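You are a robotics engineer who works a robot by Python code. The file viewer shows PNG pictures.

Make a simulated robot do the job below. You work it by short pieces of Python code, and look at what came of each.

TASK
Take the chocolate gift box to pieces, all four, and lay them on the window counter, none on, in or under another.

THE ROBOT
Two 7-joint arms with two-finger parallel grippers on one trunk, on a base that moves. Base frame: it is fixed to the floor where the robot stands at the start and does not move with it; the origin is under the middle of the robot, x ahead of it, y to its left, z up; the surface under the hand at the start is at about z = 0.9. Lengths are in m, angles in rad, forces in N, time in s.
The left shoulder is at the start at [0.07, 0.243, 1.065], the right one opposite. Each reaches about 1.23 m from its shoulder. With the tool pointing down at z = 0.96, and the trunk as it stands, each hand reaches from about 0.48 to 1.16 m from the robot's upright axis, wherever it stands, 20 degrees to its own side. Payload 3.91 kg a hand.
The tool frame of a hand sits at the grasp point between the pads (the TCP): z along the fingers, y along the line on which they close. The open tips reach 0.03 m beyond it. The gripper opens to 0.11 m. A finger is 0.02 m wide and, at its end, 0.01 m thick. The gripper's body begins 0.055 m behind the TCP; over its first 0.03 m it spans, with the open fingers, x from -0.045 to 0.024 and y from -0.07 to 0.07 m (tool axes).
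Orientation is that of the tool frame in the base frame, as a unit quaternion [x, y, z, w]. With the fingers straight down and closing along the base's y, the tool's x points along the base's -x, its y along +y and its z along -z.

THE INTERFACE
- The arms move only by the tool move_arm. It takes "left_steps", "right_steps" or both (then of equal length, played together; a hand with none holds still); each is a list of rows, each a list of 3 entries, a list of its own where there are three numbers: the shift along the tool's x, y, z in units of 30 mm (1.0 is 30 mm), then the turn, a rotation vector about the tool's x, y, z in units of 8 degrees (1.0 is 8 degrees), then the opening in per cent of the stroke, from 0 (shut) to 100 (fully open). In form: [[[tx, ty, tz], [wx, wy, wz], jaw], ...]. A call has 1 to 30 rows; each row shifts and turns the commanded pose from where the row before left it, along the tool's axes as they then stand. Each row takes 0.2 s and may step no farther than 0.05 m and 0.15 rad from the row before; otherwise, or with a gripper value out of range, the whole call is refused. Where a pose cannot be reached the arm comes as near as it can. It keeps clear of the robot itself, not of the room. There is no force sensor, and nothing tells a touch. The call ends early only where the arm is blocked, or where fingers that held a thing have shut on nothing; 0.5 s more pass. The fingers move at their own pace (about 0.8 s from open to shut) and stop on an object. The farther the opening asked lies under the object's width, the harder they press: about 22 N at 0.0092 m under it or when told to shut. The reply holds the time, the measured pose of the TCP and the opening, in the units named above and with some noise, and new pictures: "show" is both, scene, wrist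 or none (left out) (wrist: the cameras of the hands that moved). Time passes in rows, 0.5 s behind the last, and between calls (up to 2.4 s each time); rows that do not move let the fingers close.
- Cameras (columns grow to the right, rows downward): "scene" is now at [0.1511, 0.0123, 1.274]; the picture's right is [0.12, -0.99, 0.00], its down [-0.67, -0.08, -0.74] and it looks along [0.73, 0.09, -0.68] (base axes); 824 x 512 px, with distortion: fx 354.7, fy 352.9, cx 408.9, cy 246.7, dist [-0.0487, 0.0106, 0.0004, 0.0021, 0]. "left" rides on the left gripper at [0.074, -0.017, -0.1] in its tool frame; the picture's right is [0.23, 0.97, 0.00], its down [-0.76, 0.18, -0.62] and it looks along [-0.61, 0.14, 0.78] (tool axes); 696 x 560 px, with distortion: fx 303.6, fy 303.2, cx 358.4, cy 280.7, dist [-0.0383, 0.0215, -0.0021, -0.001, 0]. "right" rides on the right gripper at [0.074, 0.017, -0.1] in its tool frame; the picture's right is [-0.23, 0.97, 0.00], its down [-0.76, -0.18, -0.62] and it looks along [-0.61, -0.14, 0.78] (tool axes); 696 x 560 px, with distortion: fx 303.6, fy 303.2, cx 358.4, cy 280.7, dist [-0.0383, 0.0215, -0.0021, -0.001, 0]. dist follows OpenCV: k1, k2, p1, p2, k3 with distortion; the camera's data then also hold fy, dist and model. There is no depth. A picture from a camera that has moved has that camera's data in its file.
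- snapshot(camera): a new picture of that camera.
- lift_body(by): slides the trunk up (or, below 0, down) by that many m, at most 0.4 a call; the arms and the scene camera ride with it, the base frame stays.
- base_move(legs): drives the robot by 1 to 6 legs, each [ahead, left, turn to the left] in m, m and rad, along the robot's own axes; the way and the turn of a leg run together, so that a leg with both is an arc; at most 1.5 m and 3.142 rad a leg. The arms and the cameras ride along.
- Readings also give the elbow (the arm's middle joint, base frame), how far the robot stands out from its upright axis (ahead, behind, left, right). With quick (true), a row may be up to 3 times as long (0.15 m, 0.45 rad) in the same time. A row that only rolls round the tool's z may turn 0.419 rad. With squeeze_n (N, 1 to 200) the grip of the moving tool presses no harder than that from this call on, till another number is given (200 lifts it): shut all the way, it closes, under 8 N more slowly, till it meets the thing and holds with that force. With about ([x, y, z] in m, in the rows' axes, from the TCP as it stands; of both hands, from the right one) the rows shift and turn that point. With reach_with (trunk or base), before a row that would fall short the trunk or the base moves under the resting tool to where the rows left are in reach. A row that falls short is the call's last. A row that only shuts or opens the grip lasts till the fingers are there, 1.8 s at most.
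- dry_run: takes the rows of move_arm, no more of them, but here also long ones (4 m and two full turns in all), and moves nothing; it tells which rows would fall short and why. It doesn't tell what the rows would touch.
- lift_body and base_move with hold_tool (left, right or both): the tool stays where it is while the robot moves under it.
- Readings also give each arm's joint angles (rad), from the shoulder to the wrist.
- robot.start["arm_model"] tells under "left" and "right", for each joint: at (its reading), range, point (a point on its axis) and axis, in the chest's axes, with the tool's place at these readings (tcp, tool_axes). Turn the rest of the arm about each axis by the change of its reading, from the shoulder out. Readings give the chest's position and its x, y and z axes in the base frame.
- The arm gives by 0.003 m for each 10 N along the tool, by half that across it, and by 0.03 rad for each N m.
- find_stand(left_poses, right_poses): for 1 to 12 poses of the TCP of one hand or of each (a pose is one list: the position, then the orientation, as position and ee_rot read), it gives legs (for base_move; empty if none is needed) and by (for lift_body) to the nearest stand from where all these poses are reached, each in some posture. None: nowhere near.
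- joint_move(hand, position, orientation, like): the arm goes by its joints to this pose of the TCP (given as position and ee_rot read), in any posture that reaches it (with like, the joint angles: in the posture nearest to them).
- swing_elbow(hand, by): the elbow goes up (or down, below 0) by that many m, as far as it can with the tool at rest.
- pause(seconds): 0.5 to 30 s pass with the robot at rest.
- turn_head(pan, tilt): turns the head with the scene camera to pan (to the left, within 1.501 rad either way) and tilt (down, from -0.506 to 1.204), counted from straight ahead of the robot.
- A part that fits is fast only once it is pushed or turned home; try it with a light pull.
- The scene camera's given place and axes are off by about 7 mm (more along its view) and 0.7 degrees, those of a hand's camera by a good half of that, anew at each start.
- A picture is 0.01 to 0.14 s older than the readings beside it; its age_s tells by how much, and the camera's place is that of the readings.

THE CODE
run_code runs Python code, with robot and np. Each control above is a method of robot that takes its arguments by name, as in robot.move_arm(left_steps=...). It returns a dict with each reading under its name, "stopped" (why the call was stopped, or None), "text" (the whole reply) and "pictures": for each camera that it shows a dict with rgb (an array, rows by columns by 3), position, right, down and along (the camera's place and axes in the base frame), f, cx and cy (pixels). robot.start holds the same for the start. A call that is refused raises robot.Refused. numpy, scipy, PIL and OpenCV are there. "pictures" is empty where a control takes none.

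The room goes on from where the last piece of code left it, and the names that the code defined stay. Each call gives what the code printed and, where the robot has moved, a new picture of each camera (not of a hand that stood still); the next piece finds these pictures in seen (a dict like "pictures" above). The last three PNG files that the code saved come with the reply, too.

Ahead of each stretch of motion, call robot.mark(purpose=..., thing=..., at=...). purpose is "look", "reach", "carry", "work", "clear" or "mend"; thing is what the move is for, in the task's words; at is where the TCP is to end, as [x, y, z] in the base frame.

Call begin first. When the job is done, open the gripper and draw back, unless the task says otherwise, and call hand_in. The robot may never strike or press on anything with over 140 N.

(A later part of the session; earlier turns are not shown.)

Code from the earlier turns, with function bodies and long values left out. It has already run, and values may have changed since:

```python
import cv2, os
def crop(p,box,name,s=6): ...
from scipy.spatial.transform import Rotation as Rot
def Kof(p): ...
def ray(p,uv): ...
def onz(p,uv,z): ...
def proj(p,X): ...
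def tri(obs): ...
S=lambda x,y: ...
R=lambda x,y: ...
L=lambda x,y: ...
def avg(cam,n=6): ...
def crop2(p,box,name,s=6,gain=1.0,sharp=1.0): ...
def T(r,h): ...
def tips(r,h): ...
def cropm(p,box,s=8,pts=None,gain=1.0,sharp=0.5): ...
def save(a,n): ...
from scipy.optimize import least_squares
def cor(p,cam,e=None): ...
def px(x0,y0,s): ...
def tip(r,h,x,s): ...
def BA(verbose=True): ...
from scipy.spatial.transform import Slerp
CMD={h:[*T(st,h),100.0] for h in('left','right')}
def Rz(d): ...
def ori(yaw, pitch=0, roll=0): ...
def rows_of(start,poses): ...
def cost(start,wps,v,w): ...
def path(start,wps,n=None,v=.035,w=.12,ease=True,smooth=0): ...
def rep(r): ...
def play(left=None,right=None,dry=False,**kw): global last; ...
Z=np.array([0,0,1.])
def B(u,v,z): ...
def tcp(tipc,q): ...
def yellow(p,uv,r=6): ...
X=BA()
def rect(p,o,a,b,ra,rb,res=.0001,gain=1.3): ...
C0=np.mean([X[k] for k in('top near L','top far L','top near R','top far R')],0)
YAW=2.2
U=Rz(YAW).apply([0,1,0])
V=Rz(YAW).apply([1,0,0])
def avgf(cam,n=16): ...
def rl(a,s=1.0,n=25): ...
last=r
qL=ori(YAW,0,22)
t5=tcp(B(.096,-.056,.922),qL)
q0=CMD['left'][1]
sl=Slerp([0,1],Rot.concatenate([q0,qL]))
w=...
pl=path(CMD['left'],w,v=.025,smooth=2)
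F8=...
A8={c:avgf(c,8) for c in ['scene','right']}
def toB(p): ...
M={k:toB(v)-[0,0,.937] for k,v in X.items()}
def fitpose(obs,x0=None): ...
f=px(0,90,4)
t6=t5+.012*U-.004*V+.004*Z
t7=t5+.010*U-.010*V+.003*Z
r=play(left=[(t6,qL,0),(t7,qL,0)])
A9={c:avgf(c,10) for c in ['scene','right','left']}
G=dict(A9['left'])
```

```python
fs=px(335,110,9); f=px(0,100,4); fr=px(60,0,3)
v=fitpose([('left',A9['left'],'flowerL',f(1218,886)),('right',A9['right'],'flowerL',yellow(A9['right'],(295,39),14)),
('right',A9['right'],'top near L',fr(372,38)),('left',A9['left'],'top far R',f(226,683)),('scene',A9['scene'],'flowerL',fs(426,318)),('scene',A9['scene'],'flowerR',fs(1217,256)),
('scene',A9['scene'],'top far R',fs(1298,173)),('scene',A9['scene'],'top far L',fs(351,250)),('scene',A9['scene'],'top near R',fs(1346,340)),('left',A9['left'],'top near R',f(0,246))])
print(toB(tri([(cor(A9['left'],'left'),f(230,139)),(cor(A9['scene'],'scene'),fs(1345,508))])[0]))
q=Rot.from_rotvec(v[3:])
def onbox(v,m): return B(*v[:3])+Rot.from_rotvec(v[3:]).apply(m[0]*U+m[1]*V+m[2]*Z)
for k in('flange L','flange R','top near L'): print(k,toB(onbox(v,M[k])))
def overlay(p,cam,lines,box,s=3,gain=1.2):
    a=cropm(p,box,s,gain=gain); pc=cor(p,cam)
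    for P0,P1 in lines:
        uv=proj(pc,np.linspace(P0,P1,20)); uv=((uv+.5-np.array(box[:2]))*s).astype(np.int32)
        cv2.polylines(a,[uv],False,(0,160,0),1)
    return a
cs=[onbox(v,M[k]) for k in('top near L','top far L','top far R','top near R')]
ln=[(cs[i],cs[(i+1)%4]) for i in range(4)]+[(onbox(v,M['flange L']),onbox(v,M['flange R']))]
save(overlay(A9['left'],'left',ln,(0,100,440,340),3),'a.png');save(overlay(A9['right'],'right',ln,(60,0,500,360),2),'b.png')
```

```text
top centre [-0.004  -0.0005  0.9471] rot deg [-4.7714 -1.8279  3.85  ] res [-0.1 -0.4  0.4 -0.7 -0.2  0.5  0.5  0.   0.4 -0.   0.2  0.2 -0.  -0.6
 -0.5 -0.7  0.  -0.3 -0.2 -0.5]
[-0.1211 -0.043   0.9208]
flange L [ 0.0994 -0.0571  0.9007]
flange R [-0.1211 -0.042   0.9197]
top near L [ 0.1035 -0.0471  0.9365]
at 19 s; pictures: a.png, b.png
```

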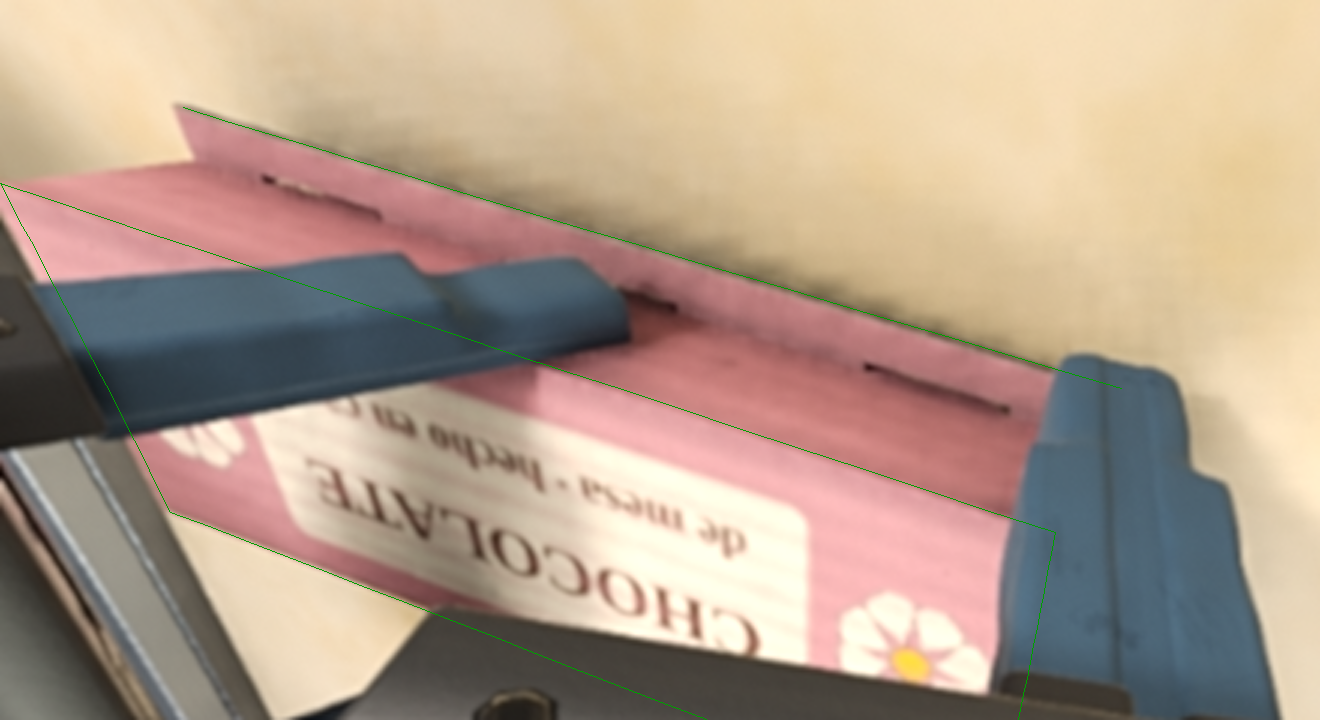

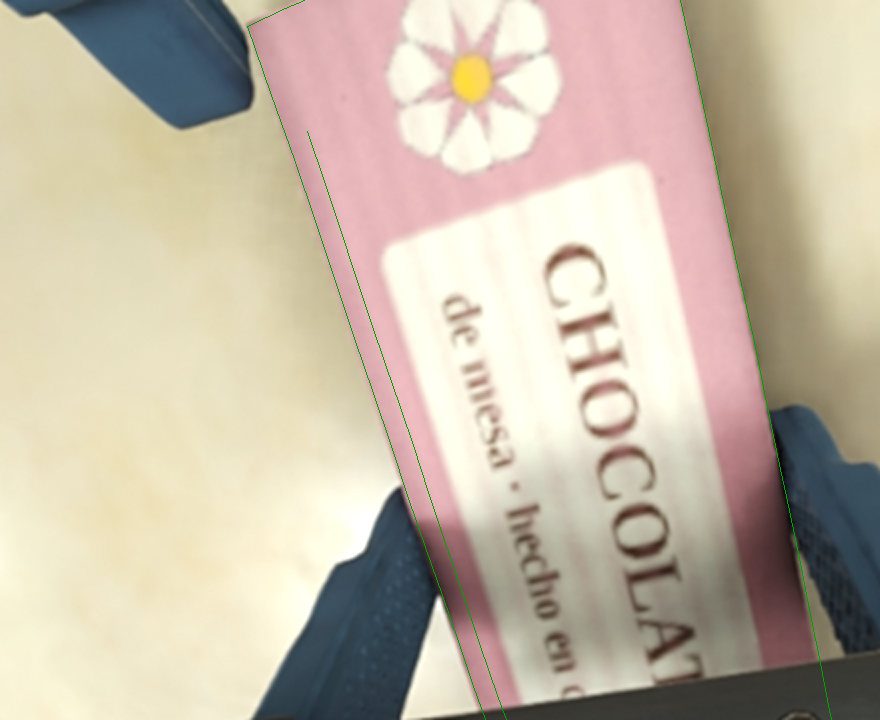

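```python
pm,qm=T(last,'right')
Rb=Rot.from_rotvec(v[3:]); cb=B(*v[:3]); cb2=B(0,0,.9378)
pR=cb2+Rb.inv().apply(pm-cb); qR=Rb.inv()*qm
robot.mark(purpose='mend',thing='chocolate gift box set level',at=list(map(float,pR)))
pr=path(CMD['right'],[(pR+.002*Z,qR,0),(pR,qR,0)],n=4)
ta=tcp(B(.094,-.060,.916),qL); tb=tcp(B(.092,-.0535,.909),qL)
pl=[tuple(CMD['left'])]*2+path(CMD['left'],[(ta,qL,0)],n=2,ease=False)+path((ta,qL,0),[(tb,qL,0)],n=2,ease=False)
r=play(left=pl,right=pr)
def look(n=8):
    return {c:avgf(c,n) for c in ['scene','right','left']}
A10=look()
v0=np.array([0,0,.937,0,0,0])
def boxlines(v):
    cs=[onbox(v,M[k]) for k in('top near L','top far L','top far R','top near R')]
    return [(cs[i],cs[(i+1)%4]) for i in range(4)]+[(onbox(v,M['flange L']),onbox(v,M['flange R']))]
save(overlay(A10['left'],'left',boxlines(v0),(0,100,440,340),3),'a.png');save(overlay(A10['right'],'right',boxlines(v0),(60,0,500,360),2),'b.png')
save(overlay(A10['scene'],'scene',boxlines(v0),(335,110,505,190),9,1),'c.png')
print(toB(tips(last,'left')))
```

```text
t 21.4 stopped None
left [0.7506 0.1672 0.9371] err mm [-0.5 -1.5  0.3] rot deg [-0.   0.2 -0. ] w 0.0002 J [1.681, 0.887, -1.6, 1.892, 1.845, -1.269, 1.018] elb [0.4384, 0.6369, 1.1047]
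right [0.8078 0.0618 0.9467] err mm [-0.3 -1.2  2. ] rot deg [-0.2  0.1 -0.3] w 0.0813 J [1.709, 0.48, -1.637, 1.639, -1.26, 1.175, -0.415] elb [0.5614, -0.4596, 1.1288]
[[ 0.0904 -0.0442  0.9093]
 [ 0.0904 -0.0642  0.9094]
 [ 0.0811 -0.0442  0.913 ]
 [ 0.0811 -0.0642  0.9131]
 [ 0.0906 -0.0442  0.9092]
 [ 0.0906 -0.0642  0.9093]
 [ 0.0998 -0.0442  0.9055]
 [ 0.0999 -0.0642  0.9055]]
at 21 s; pictures: scene, right, left, a.png, b.png, c.png
```

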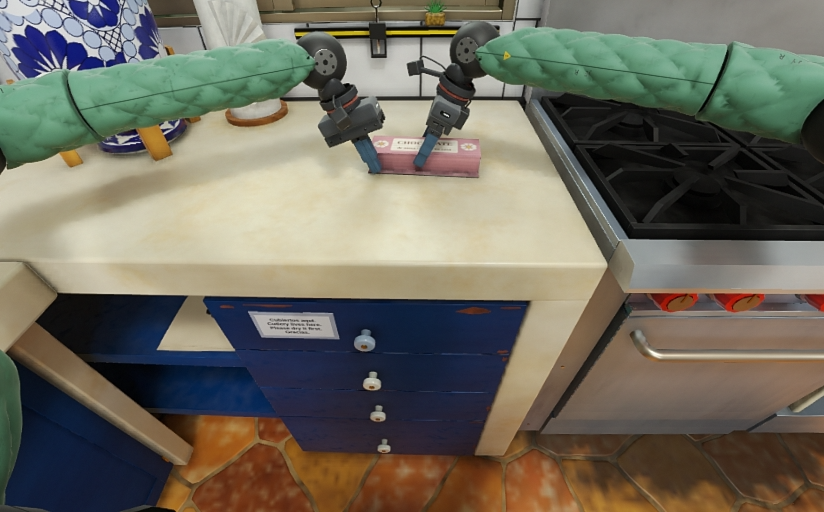

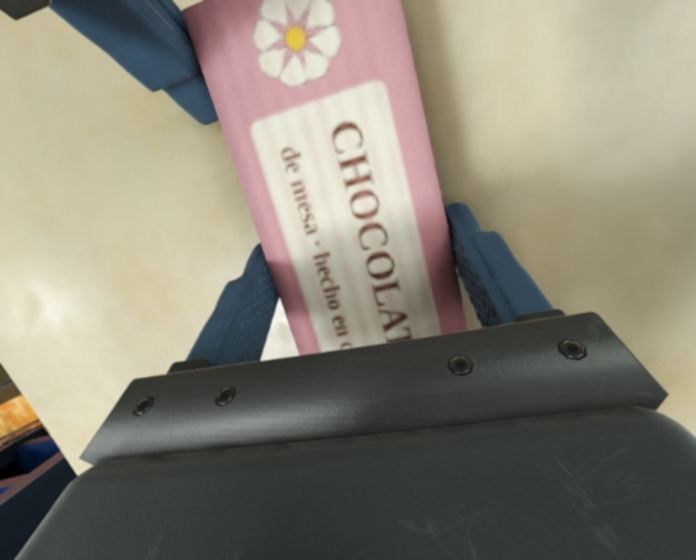

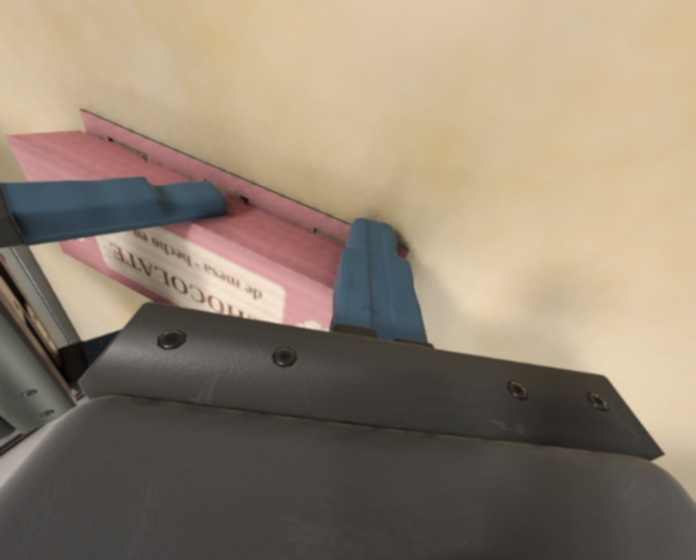

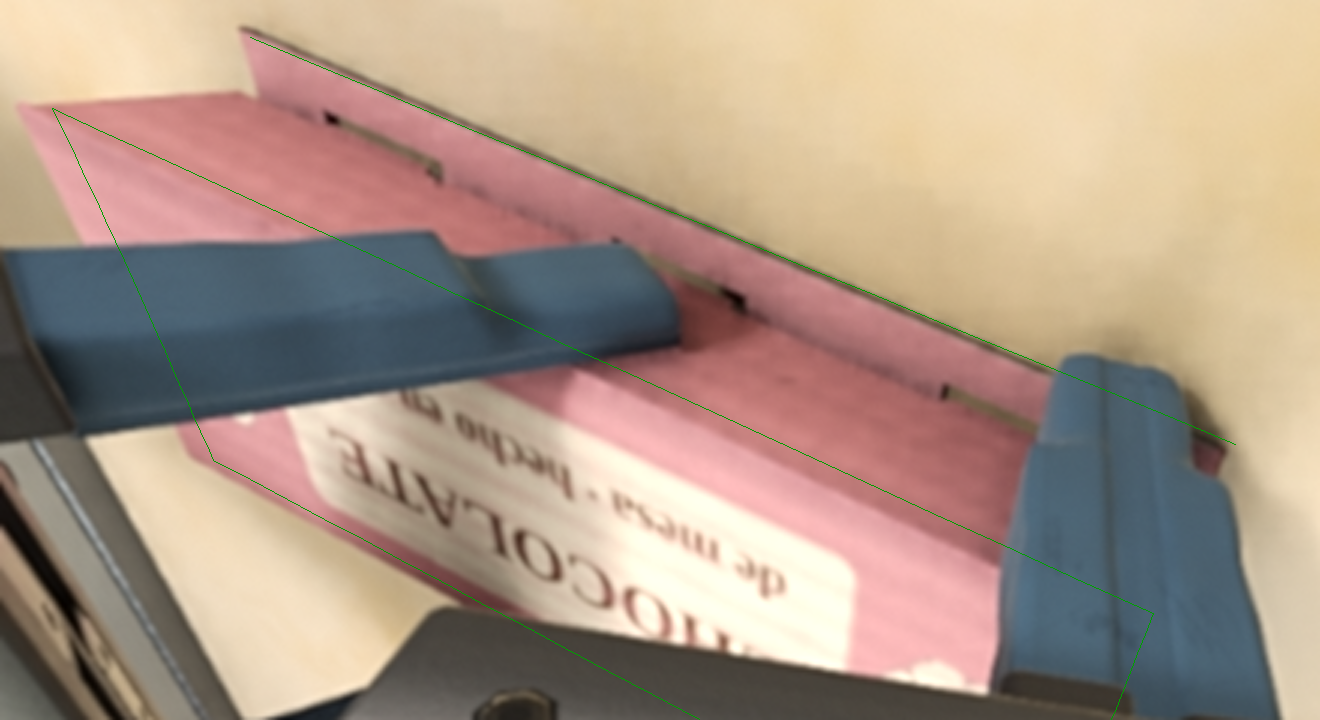

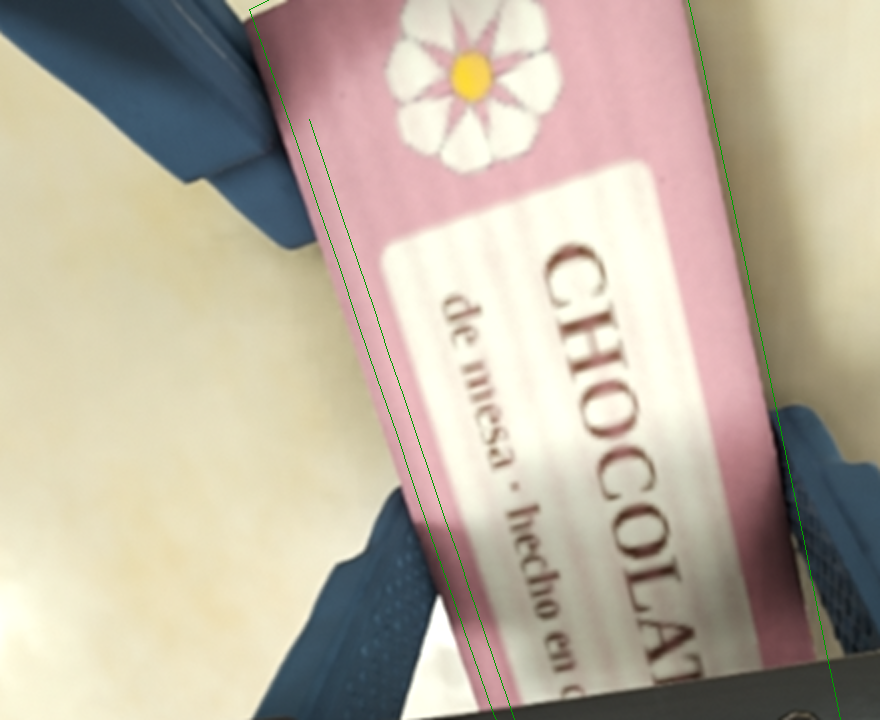

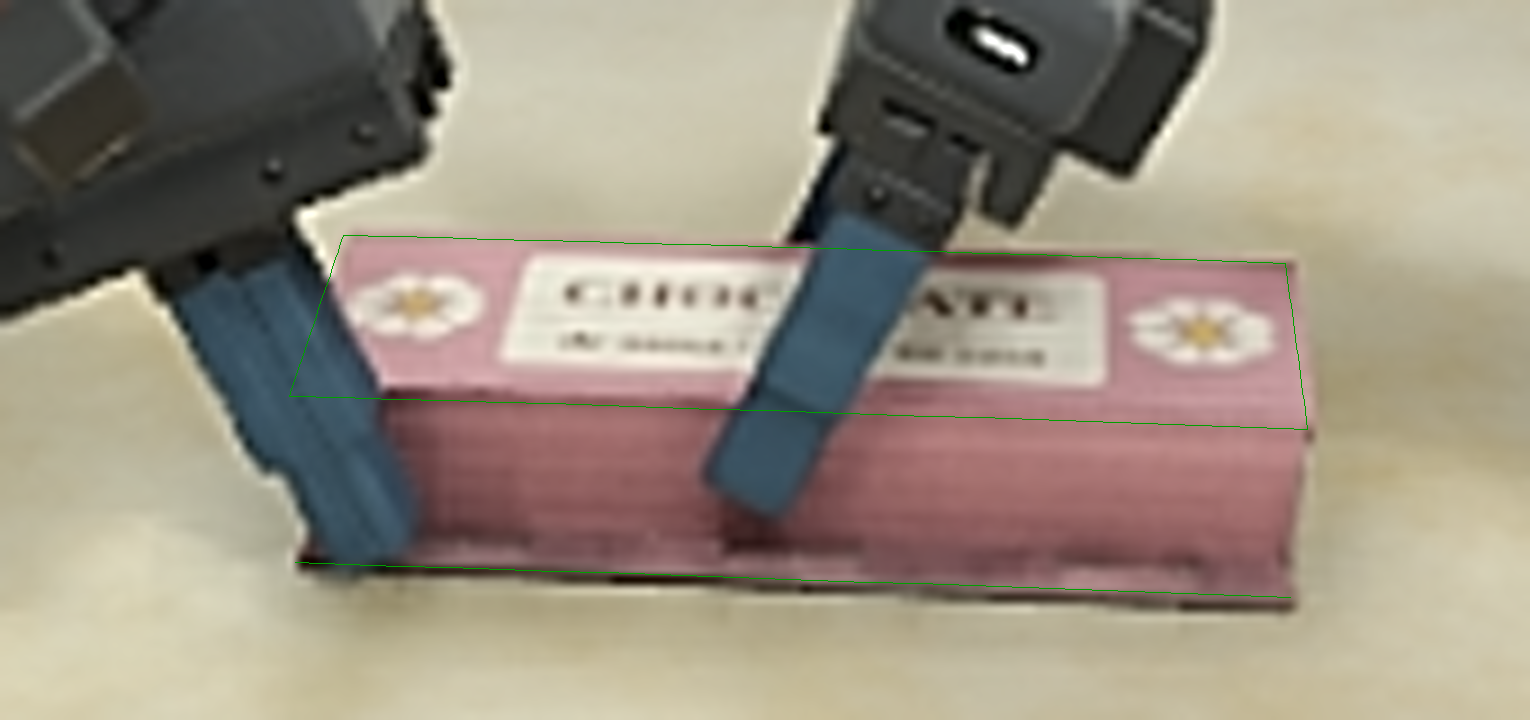

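```python
def arc(start,c,axis,degs,shift=np.zeros(3),g=None):
    out=[]
    for d in degs:
        q=Rot.from_rotvec(np.radians(d)*np.array(axis)); out.append((c+q.apply(start[0]-c)+shift*d/degs[-1],q*start[1],start[2] if g is None else g))
    return out
tc=CMD['left'][0]-.0048*Z+.001*V
piv=B(0,.039,.910)
pr=[tuple(CMD['right'])]*2+arc(CMD['right'],piv,U,[2,5,8,10.5,12],-.001*Z)
robot.mark(purpose='work',thing='cover of the chocolate gift box',at=list(map(float,pr[-1][0])))
r=play(left=[(tc,qL,0)],right=pr)
A11=look()
G=dict(A11['left']);G['rgb']=rl(G['rgb'],.9,10)
save(overlay(G,'left',boxlines(v0),(0,90,440,340),3.5,1.4),'a.png')
save(overlay(A11['scene'],'scene',[],(335,100,505,190),9,1),'c.png')
```

```text
t 23.3 stopped None
left [0.7525 0.1667 0.9384] err mm [ 0.4 -2.1  6.4] rot deg [-0.1 -0.3 -0.2] w 0.0002 J [1.679, 0.887, -1.597, 1.888, 1.841, -1.264, 1.012] elb [0.4397, 0.6349, 1.1021]
right [0.8145 0.0629 0.9523] err mm [-1.7 -0.4  1.1] rot deg [-0.3 -1.6  0.3] w 0.0828 J [1.682, 0.442, -1.606, 1.527, -1.107, 1.307, -0.464] elb [0.5734, -0.4391, 1.1181]
at 23 s; pictures: scene, right, a.png, c.png
```

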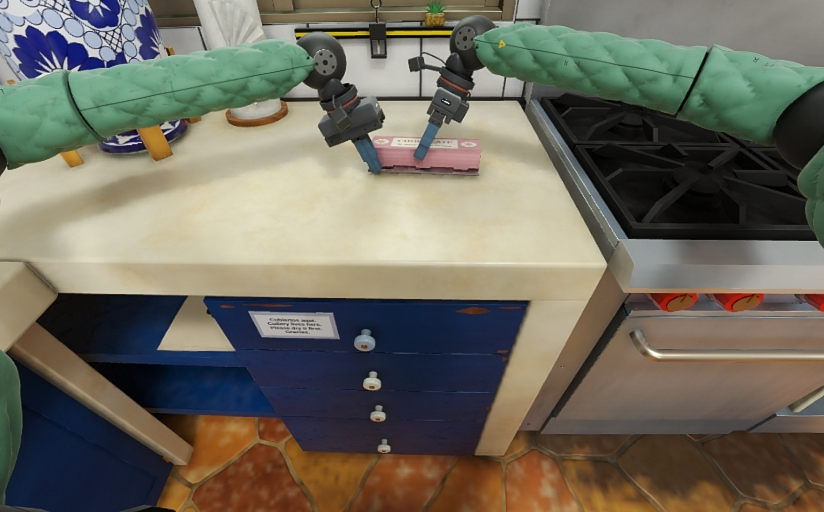

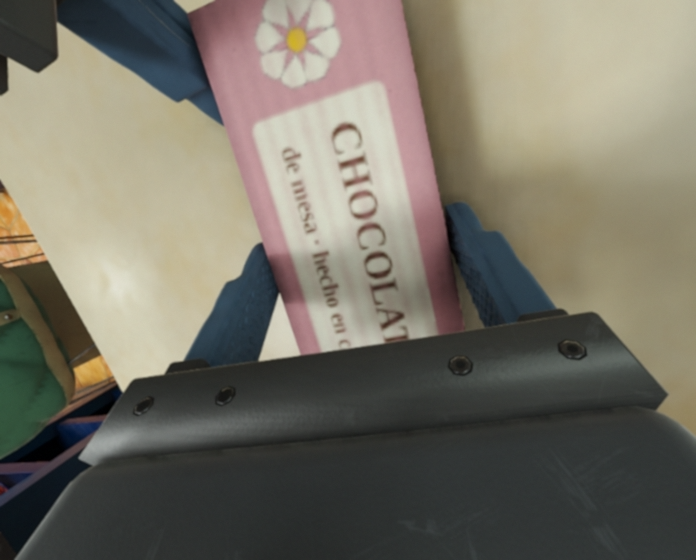

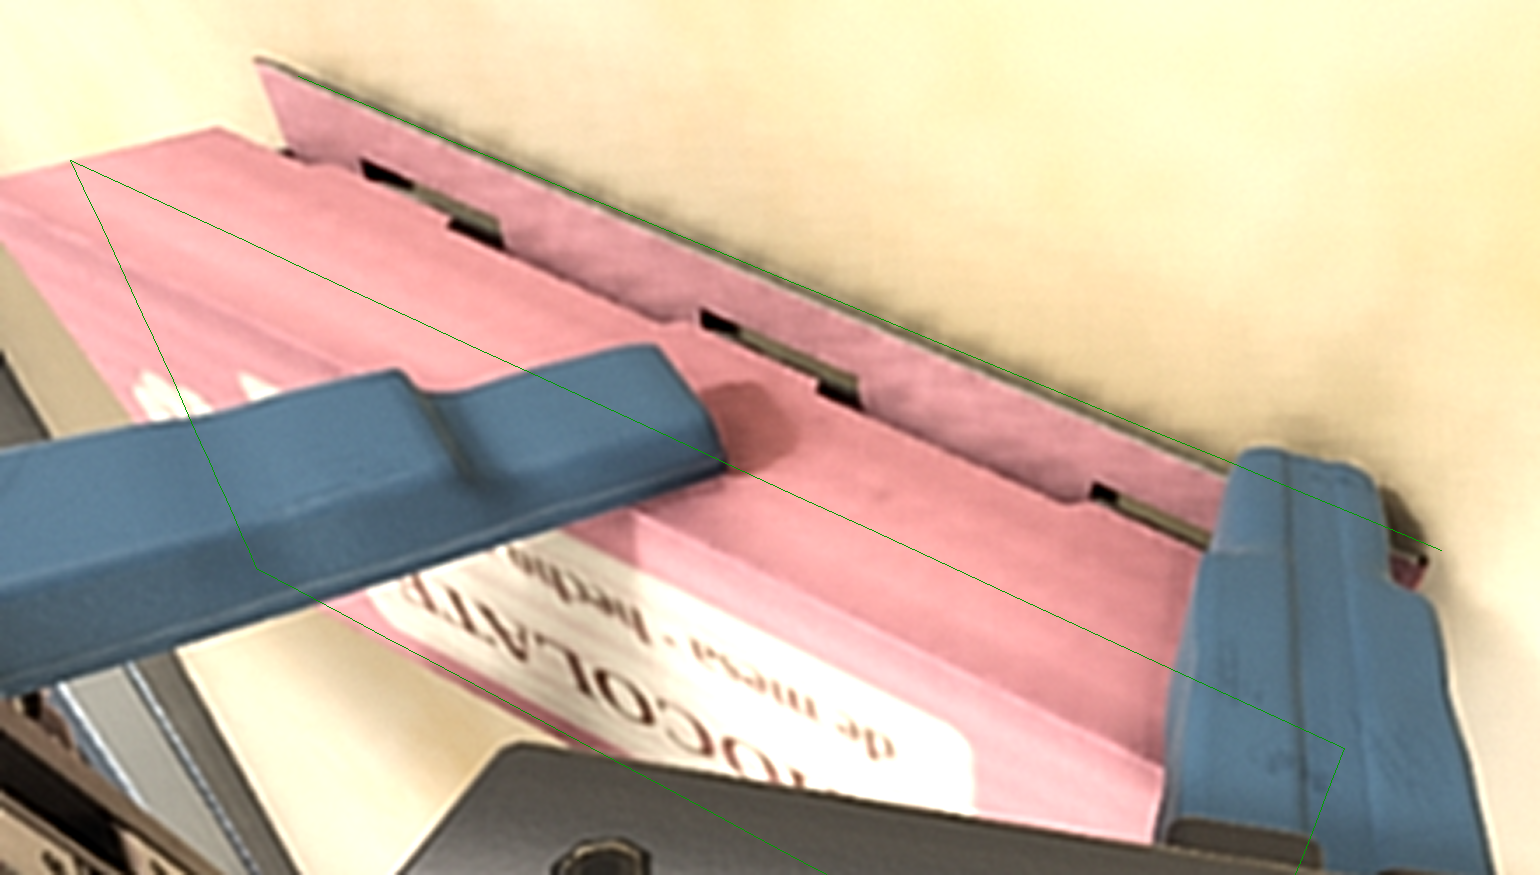

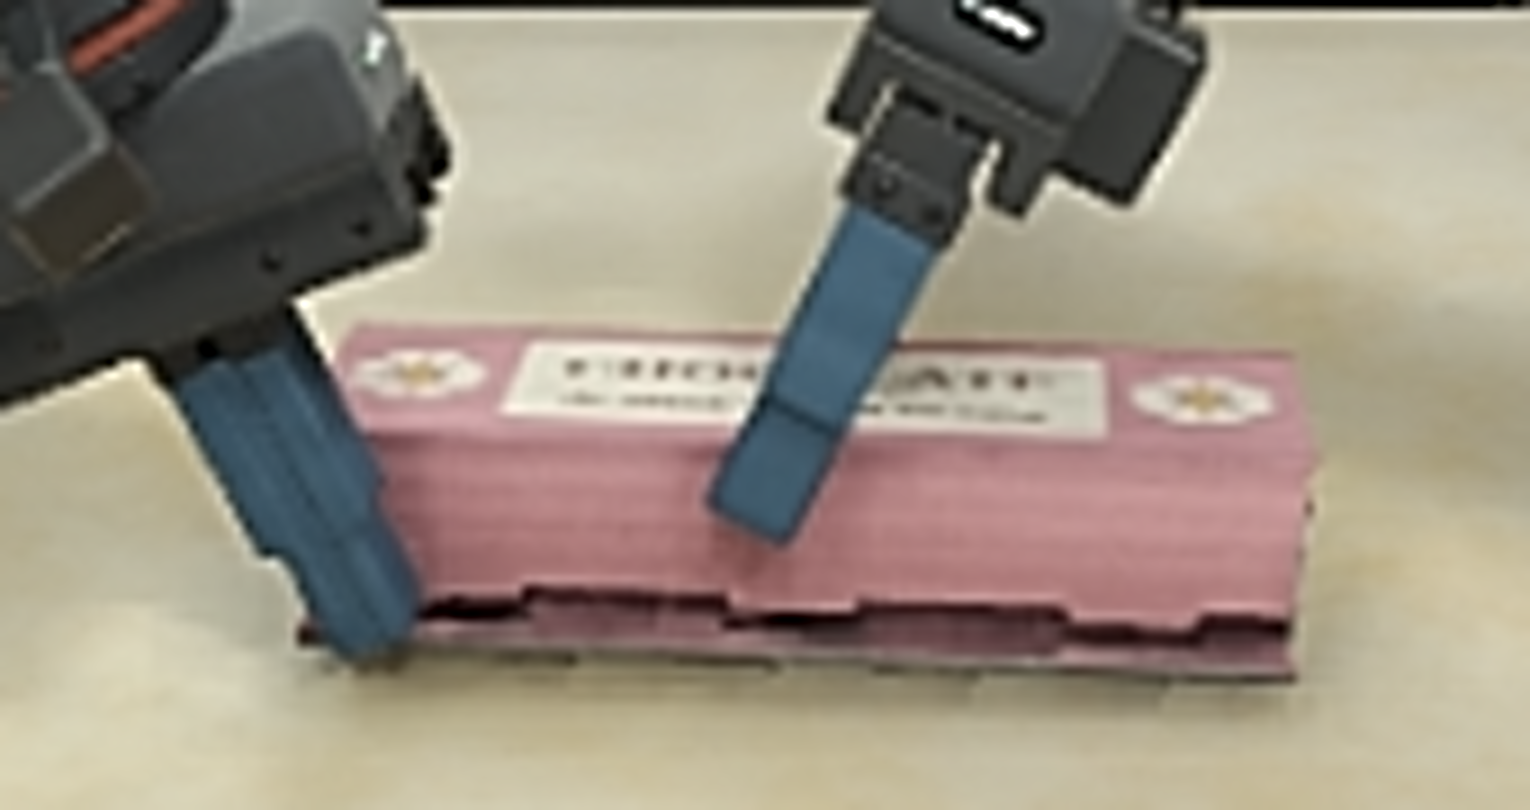

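```python
A11=look(20)
save(np.hstack([cropm(a['right'],(200,180,540,380),2.3,gain=1.5,sharp=1) for a in(A10,A11)]),'a.png')
G=dict(A11['left']);G['rgb']=rl(G['rgb'],.9,15)
save(cropm(G,(0,100,170,220),9,gain=1.3,sharp=0),'b.png')
save(cropm(A11['scene'],(440,130,495,182),20,gain=1.2,sharp=0),'c.png')
fs=px(335,100,9); f=px(0,90,3.5)
v=fitpose([('right',A11['right'],'flowerL',yellow(A11['right'],(296,40),14)),('right',A11['right'],'top near L',(187,14)),
('scene',A11['scene'],'flowerL',fs(418,374)),('scene',A11['scene'],'flowerR',fs(1203,399)),
('scene',A11['scene'],'top far R',fs(1293,352)),('scene',A11['scene'],'top far L',fs(354,325)),('scene',A11['scene'],'top near R',fs(1320,465)),('scene',A11['scene'],'label nearL',fs(500,413))])
for k in('top near R','top far R'): print(k,toB(onbox(v,M[k])))
for n,a,b in[('N bottom R',f(217,127),fs(1296,620)),('flange R',f(252,58),fs(1298,674))]:
    y,e=tri([(cor(A11['left'],'left'),a),(cor(A11['scene'],'scene'),b)]);print(n,toB(y),e)
```

```text
top centre [-0.0005  0.0026  0.9436] rot deg [-0.552   8.2342 -0.8689] res [ 0.3  0.5 -0.3 -0.1 -0.1 -0.1 -0.4  0.2 -0.4 -0.5 -0.3 -0.7 -0.8 -0.2
 -0.2  0.5]
top near R [-0.1111 -0.0382  0.9499]
top far R [-0.1121  0.0401  0.9385]
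N bottom R [-0.1117 -0.0431  0.9153] [array([ 1.3, -0.6]), array([ 0.1, -0.4])]
flange R [-0.1123 -0.0529  0.9069] [array([ 0.1, -0.1]), array([ 0., -0.])]
at 23 s; pictures: a.png, b.png, c.png
```

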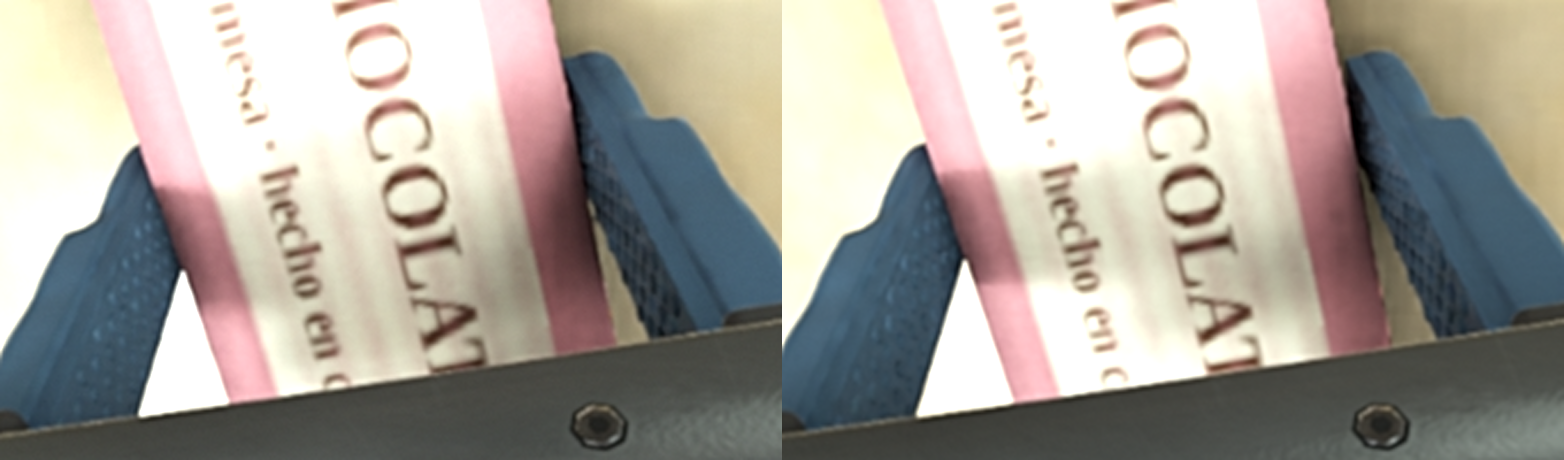

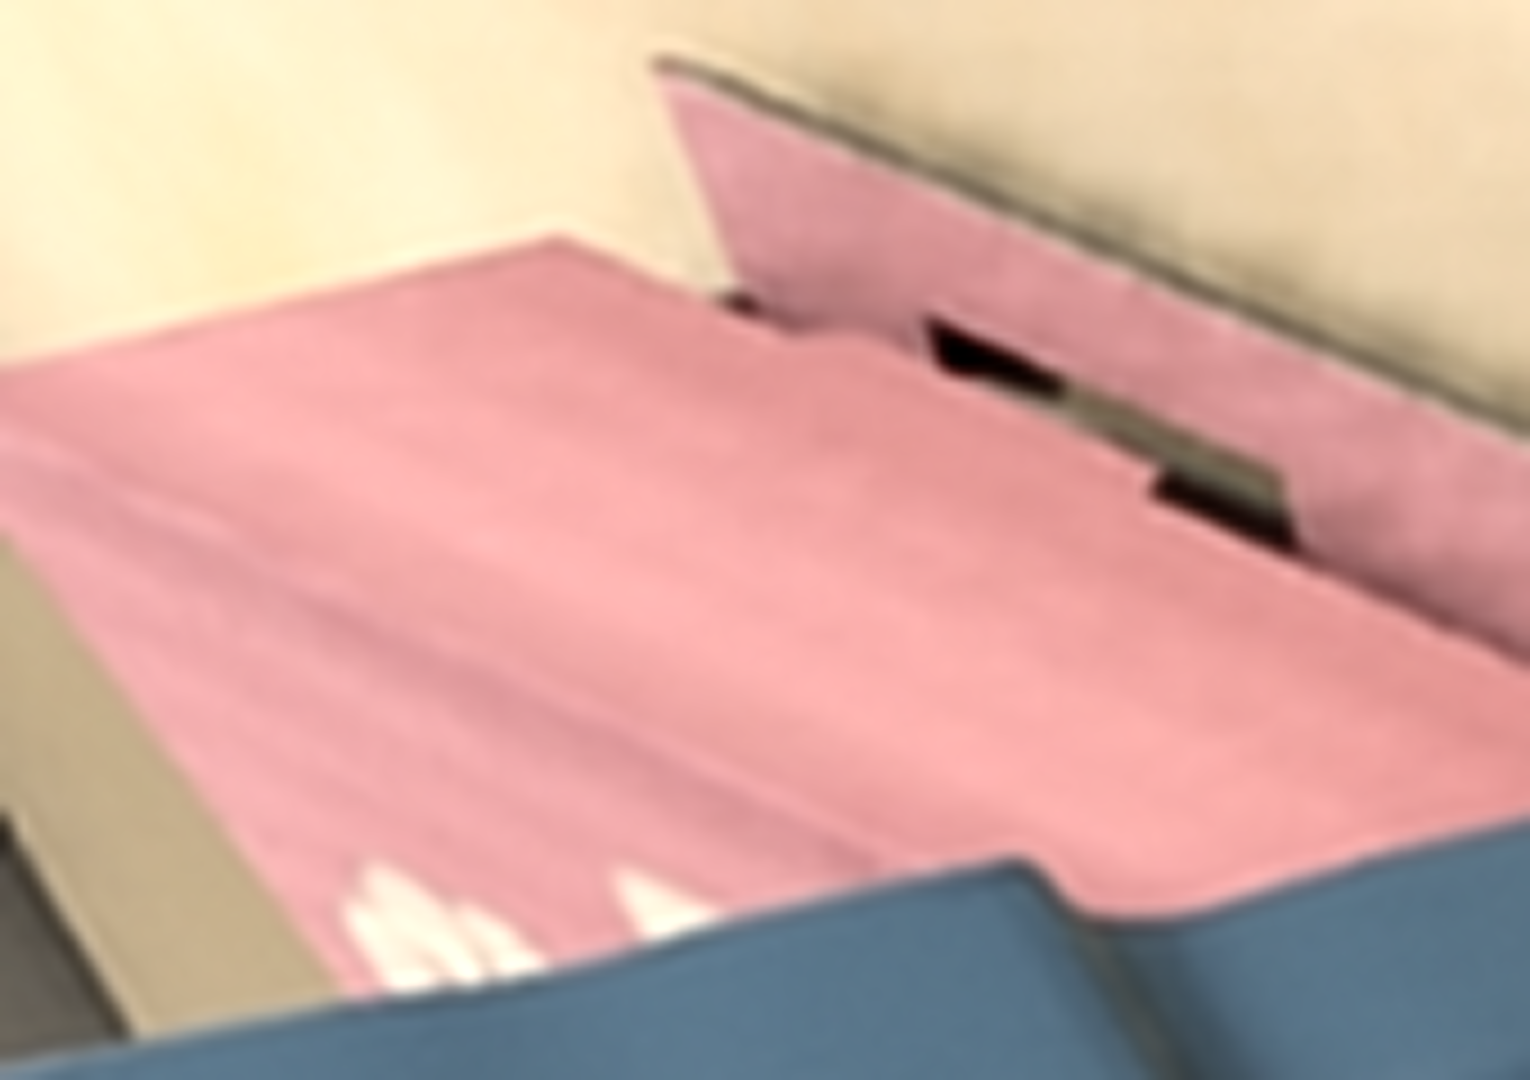

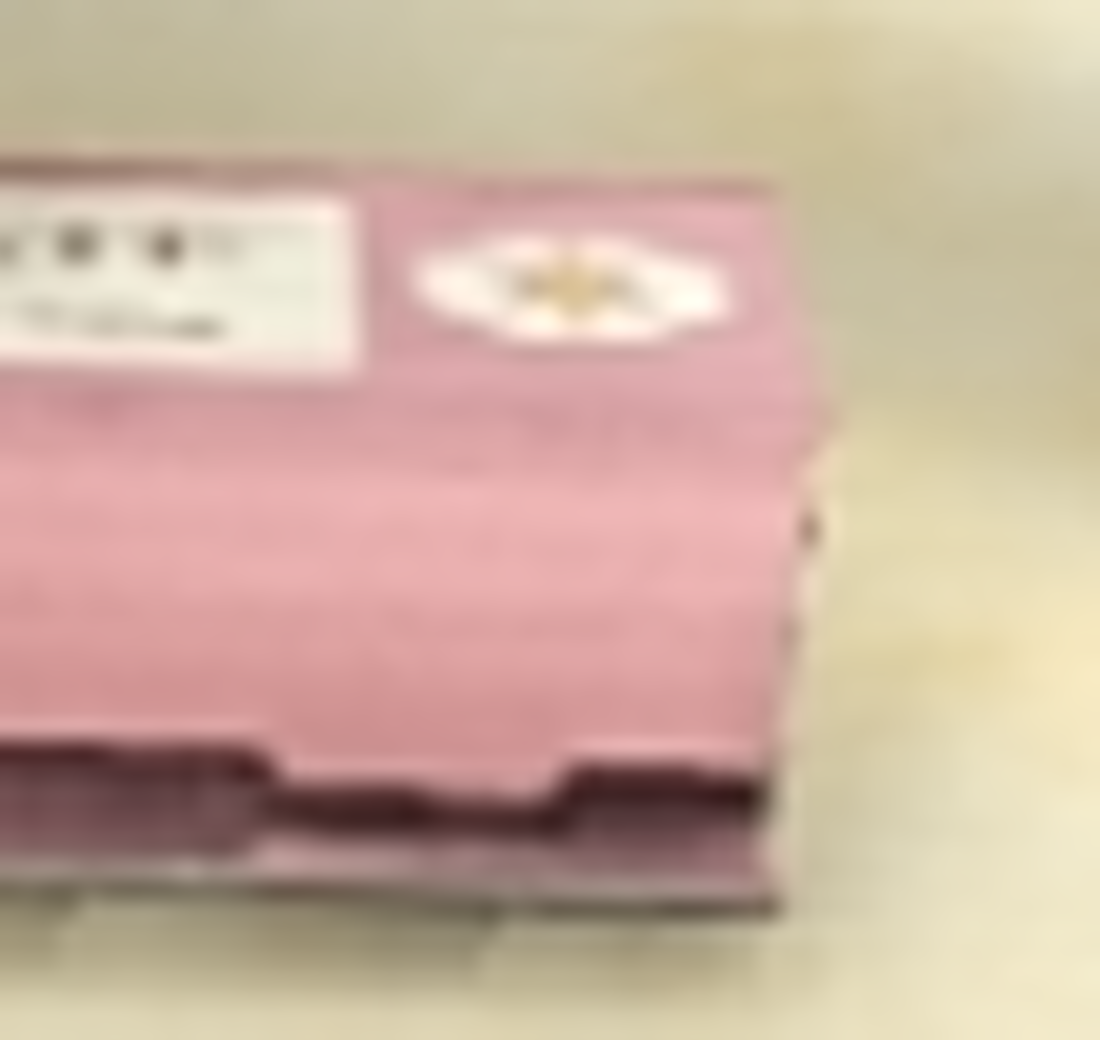

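```python
from scipy.ndimage import map_coordinates
def projN(p,G):
    Y=G-p['position']; z=Y@p['along']; x=Y@p['right']/z; y=Y@p['down']/z
    k1,k2,p1,p2,k3=p['dist']; r2=x*x+y*y; k=1+k1*r2+k2*r2*r2
    return p['f']*(x*k+2*p1*x*y+p2*(r2+2*x*x))+p['cx'], p['fy']*(y*k+p1*(r2+2*y*y)+2*p2*x*y)+p['cy']
def feat(p,s=1):
    g=np.log(p['rgb'][...,1].astype(np.float32)+5); return cv2.GaussianBlur(g,(0,0),s)-cv2.GaussianBlur(g,(0,0),4*s)
def samp(im,p,G):
    u,v=projN(p,G); return map_coordinates(im,[v,u],order=1,mode='nearest')
uu,vv=np.meshgrid(np.arange(-.02,.098,.0006),np.arange(-.032,.032,.0006)); m=uu.ravel()[:,None]*U+vv.ravel()[:,None]*V
pc=cor(A10['right'],'right'); c0=B(-.001,-.0005,.9398)
x=np.zeros(6)
for s in(3,1):
    i0=feat(A10['right'],s); i1=feat(A11['right'],s); ref=samp(i0,pc,c0+m)
    x=least_squares(lambda x:samp(i1,pc,c0+x[:3]+Rot.from_rotvec(x[3:]).apply(m))-ref,x,x_scale=.001,diff_step=None,jac=lambda x:np.stack([(samp(i1,pc,c0+(x+d)[:3]+Rot.from_rotvec((x+d)[3:]).apply(m))-samp(i1,pc,c0+(x-d)[:3]+Rot.from_rotvec((x-d)[3:]).apply(m)))/2e-4 for d in np.eye(6)*1e-4],1)).x
print('T slip in the hand: mm',x[:3]*1e3,'deg',np.degrees(x[3:]))
print('hand rot',np.degrees((Rot.from_matrix(np.stack([A11['right'][k] for k in('right','down','along')],1))*Rot.from_matrix(np.stack([A10['right'][k] for k in('right','down','along')],1)).inv()).as_rotvec()))
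for c,box in(('left',(420,20,680,300)),('scene',(200,280,520,450))):
    a,b=[feat(q[c],2)[box[1]:box[3],box[0]:box[2]] for q in(A10,A11)]
    print(c,cv2.phaseCorrelate(a,b),A11[c]['position']-A10[c]['position'])
save(np.vstack([cropm(q['left'],(0,100,360,260),4,gain=1.3,sharp=1) for q in(A10,A11)]),'a.png')
```

```text
T slip in the hand: mm [-0.98    0.1685 -1.844 ] deg [ 0.3079 -2.5777 -0.5536]
hand rot [-0.6529 10.2677  0.5152]
left ((-0.0032553405515045597, -0.010021027830191542), 0.8821652772985858) [-0.0003  0.0007 -0.0001]
scene ((0.0558495642203809, -0.11999294159718943), 0.9254169695244895) [-0.0013 -0.0002  0.0002]
at 23 s; pictures: a.png
```

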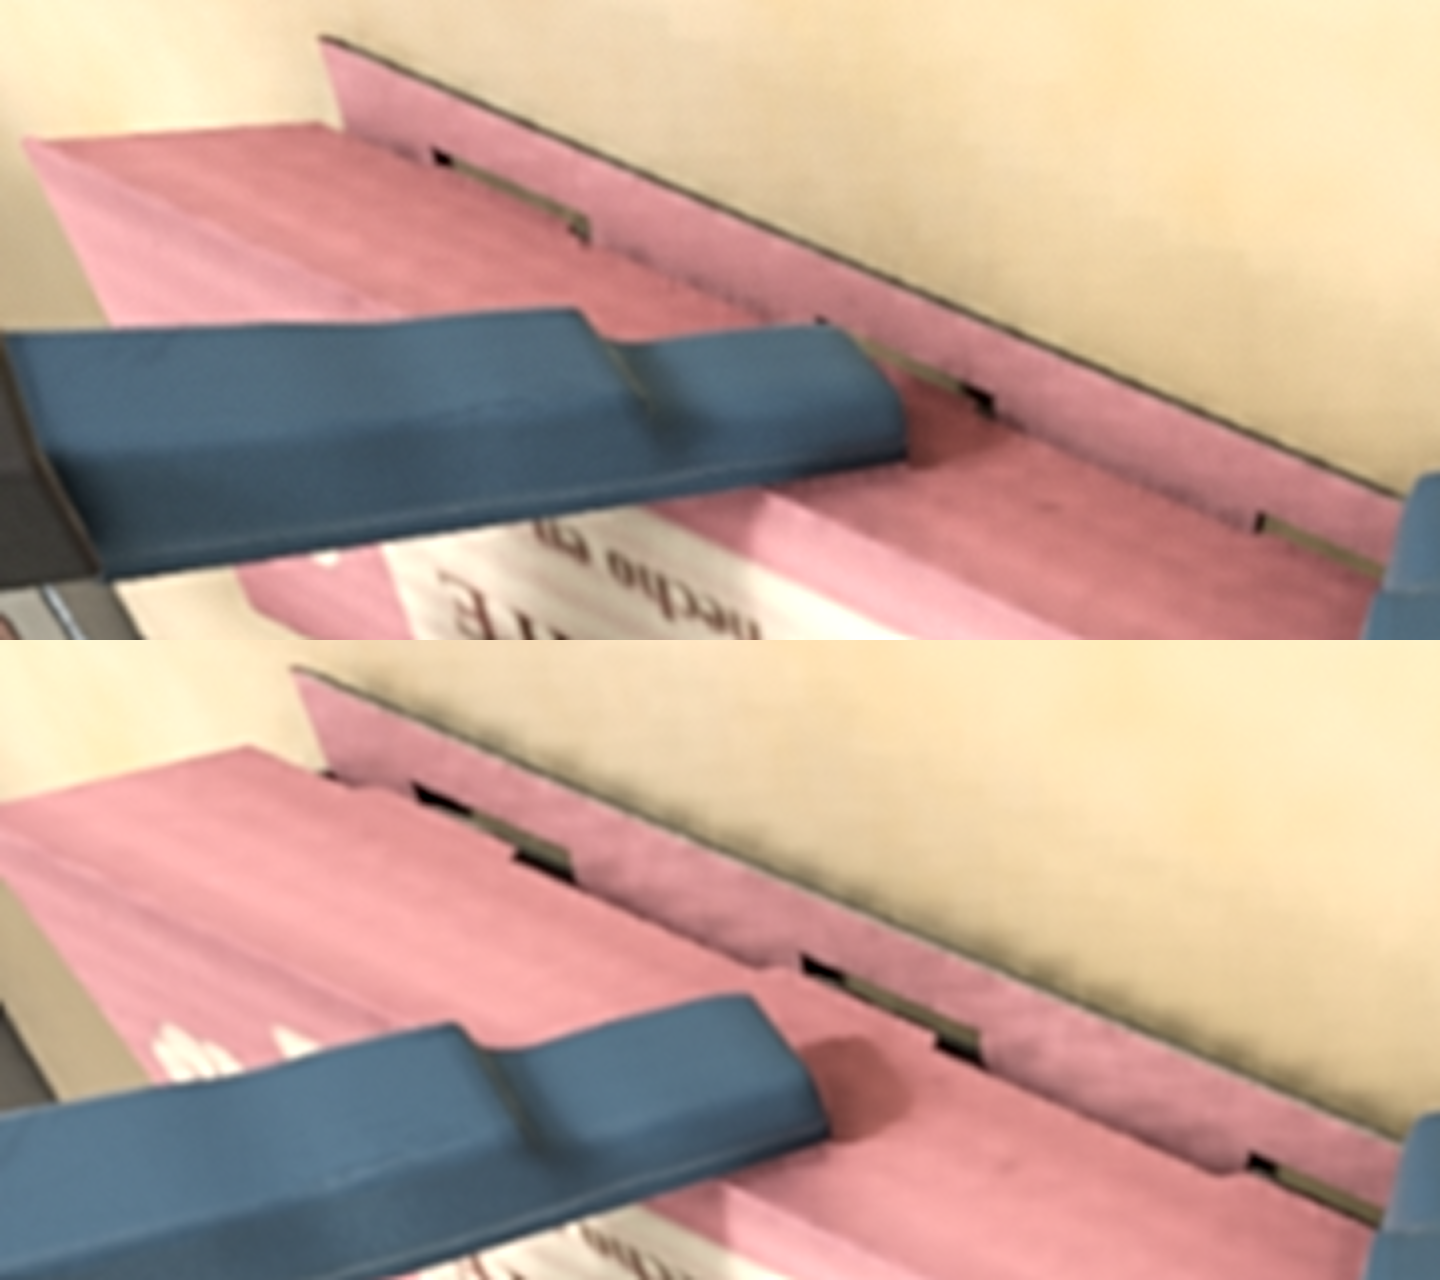

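```python
def onplane(p,uv,P0,n):
    o,d=ray(p,uv); return o+d*((P0-o)@n)/(d@n)
pl_=cor(A10['left'],'left'); f=px(0,100,4)
for n,a in dict(flange10=(319,36),flange11=(290,27),Nb10=(320,123),Nb11=(247,105),Tn10=(22,139),Tf10=(251,607),Nedge11=(0,164),Tedge11a=(0,238),Tedge11b=(152,441),ERb11=(329,130)).items():
    print(n,toB(onplane(pl_,f(*a),B(-.1122+(.0014 if n[0]=='N' else 0),0,0),U)))
```

```text
flange10 [-0.1122 -0.0517  0.9022]
flange11 [-0.1122 -0.053   0.9057]
Nb10 [-0.1108 -0.04    0.9067]
Nb11 [-0.1108 -0.0433  0.9155]
Tn10 [-0.1122 -0.0403  0.9411]
Tf10 [-0.1122  0.0368  0.9405]
Nedge11 [-0.1108 -0.038   0.9449]
Tedge11a [-0.1122 -0.0284  0.948 ]
Tedge11b [-0.1122  0.0037  0.9431]
ERb11 [-0.1122 -0.0383  0.905 ]
at 23 s; pictures: none, as the robot has not moved
```

```python
back=arc(CMD['right'],piv,U,[-4,-9,-11],0*Z)
qR=ori(YAW-90,6)
g2=tcp(B(-.04,-.001,.9300),qR)
robot.mark(purpose='mend',thing='lid of the chocolate gift box',at=list(map(float,g2)))
pr=back+[(back[-1][0],back[-1][1],88)]
pr+=path(pr[-1],[(g2,qR,88)],n=5)
r=play(right=pr)
A12=look(8)
v0=np.array([-.001,-.001,.937,0,0,0])
save(overlay(A12['left'],'left',boxlines(v0),(0,90,440,340),3.5,1.3),'a.png');save(overlay(A12['right'],'right',boxlines(v0),(60,0,600,360),2),'b.png')
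save(overlay(A12['scene'],'scene',boxlines(v0),(335,100,505,190),9,1),'c.png')
print(toB(tips(last,'right')))
```

```text
t 25.8 stopped None
left [0.7513 0.1672 0.9333] err mm [-0.8 -1.6  1.3] rot deg [-0. -0.  0.] w 0.0002 J [1.676, 0.887, -1.6, 1.89, 1.841, -1.265, 1.014] elb [0.44, 0.6374, 1.1025]
right [0.8089 0.0241 0.9608] err mm [-0.3 -0.4  1. ] rot deg [-0.2  0.2 -0.4] w 0.0967 J [1.82, 0.436, -1.733, 1.614, -1.309, 1.412, -0.456] elb [0.5607, -0.4383, 1.1819]
[[-0.05   -0.0498  0.9301]
 [-0.0301 -0.0497  0.9322]
 [-0.05   -0.0598  0.9302]
 [-0.0301 -0.0597  0.9322]
 [-0.0507  0.0469  0.9297]
 [-0.0308  0.047   0.9318]
 [-0.0508  0.0569  0.9297]
 [-0.0309  0.057   0.9317]]
at 26 s; pictures: scene, right, left, a.png, b.png, c.png
```

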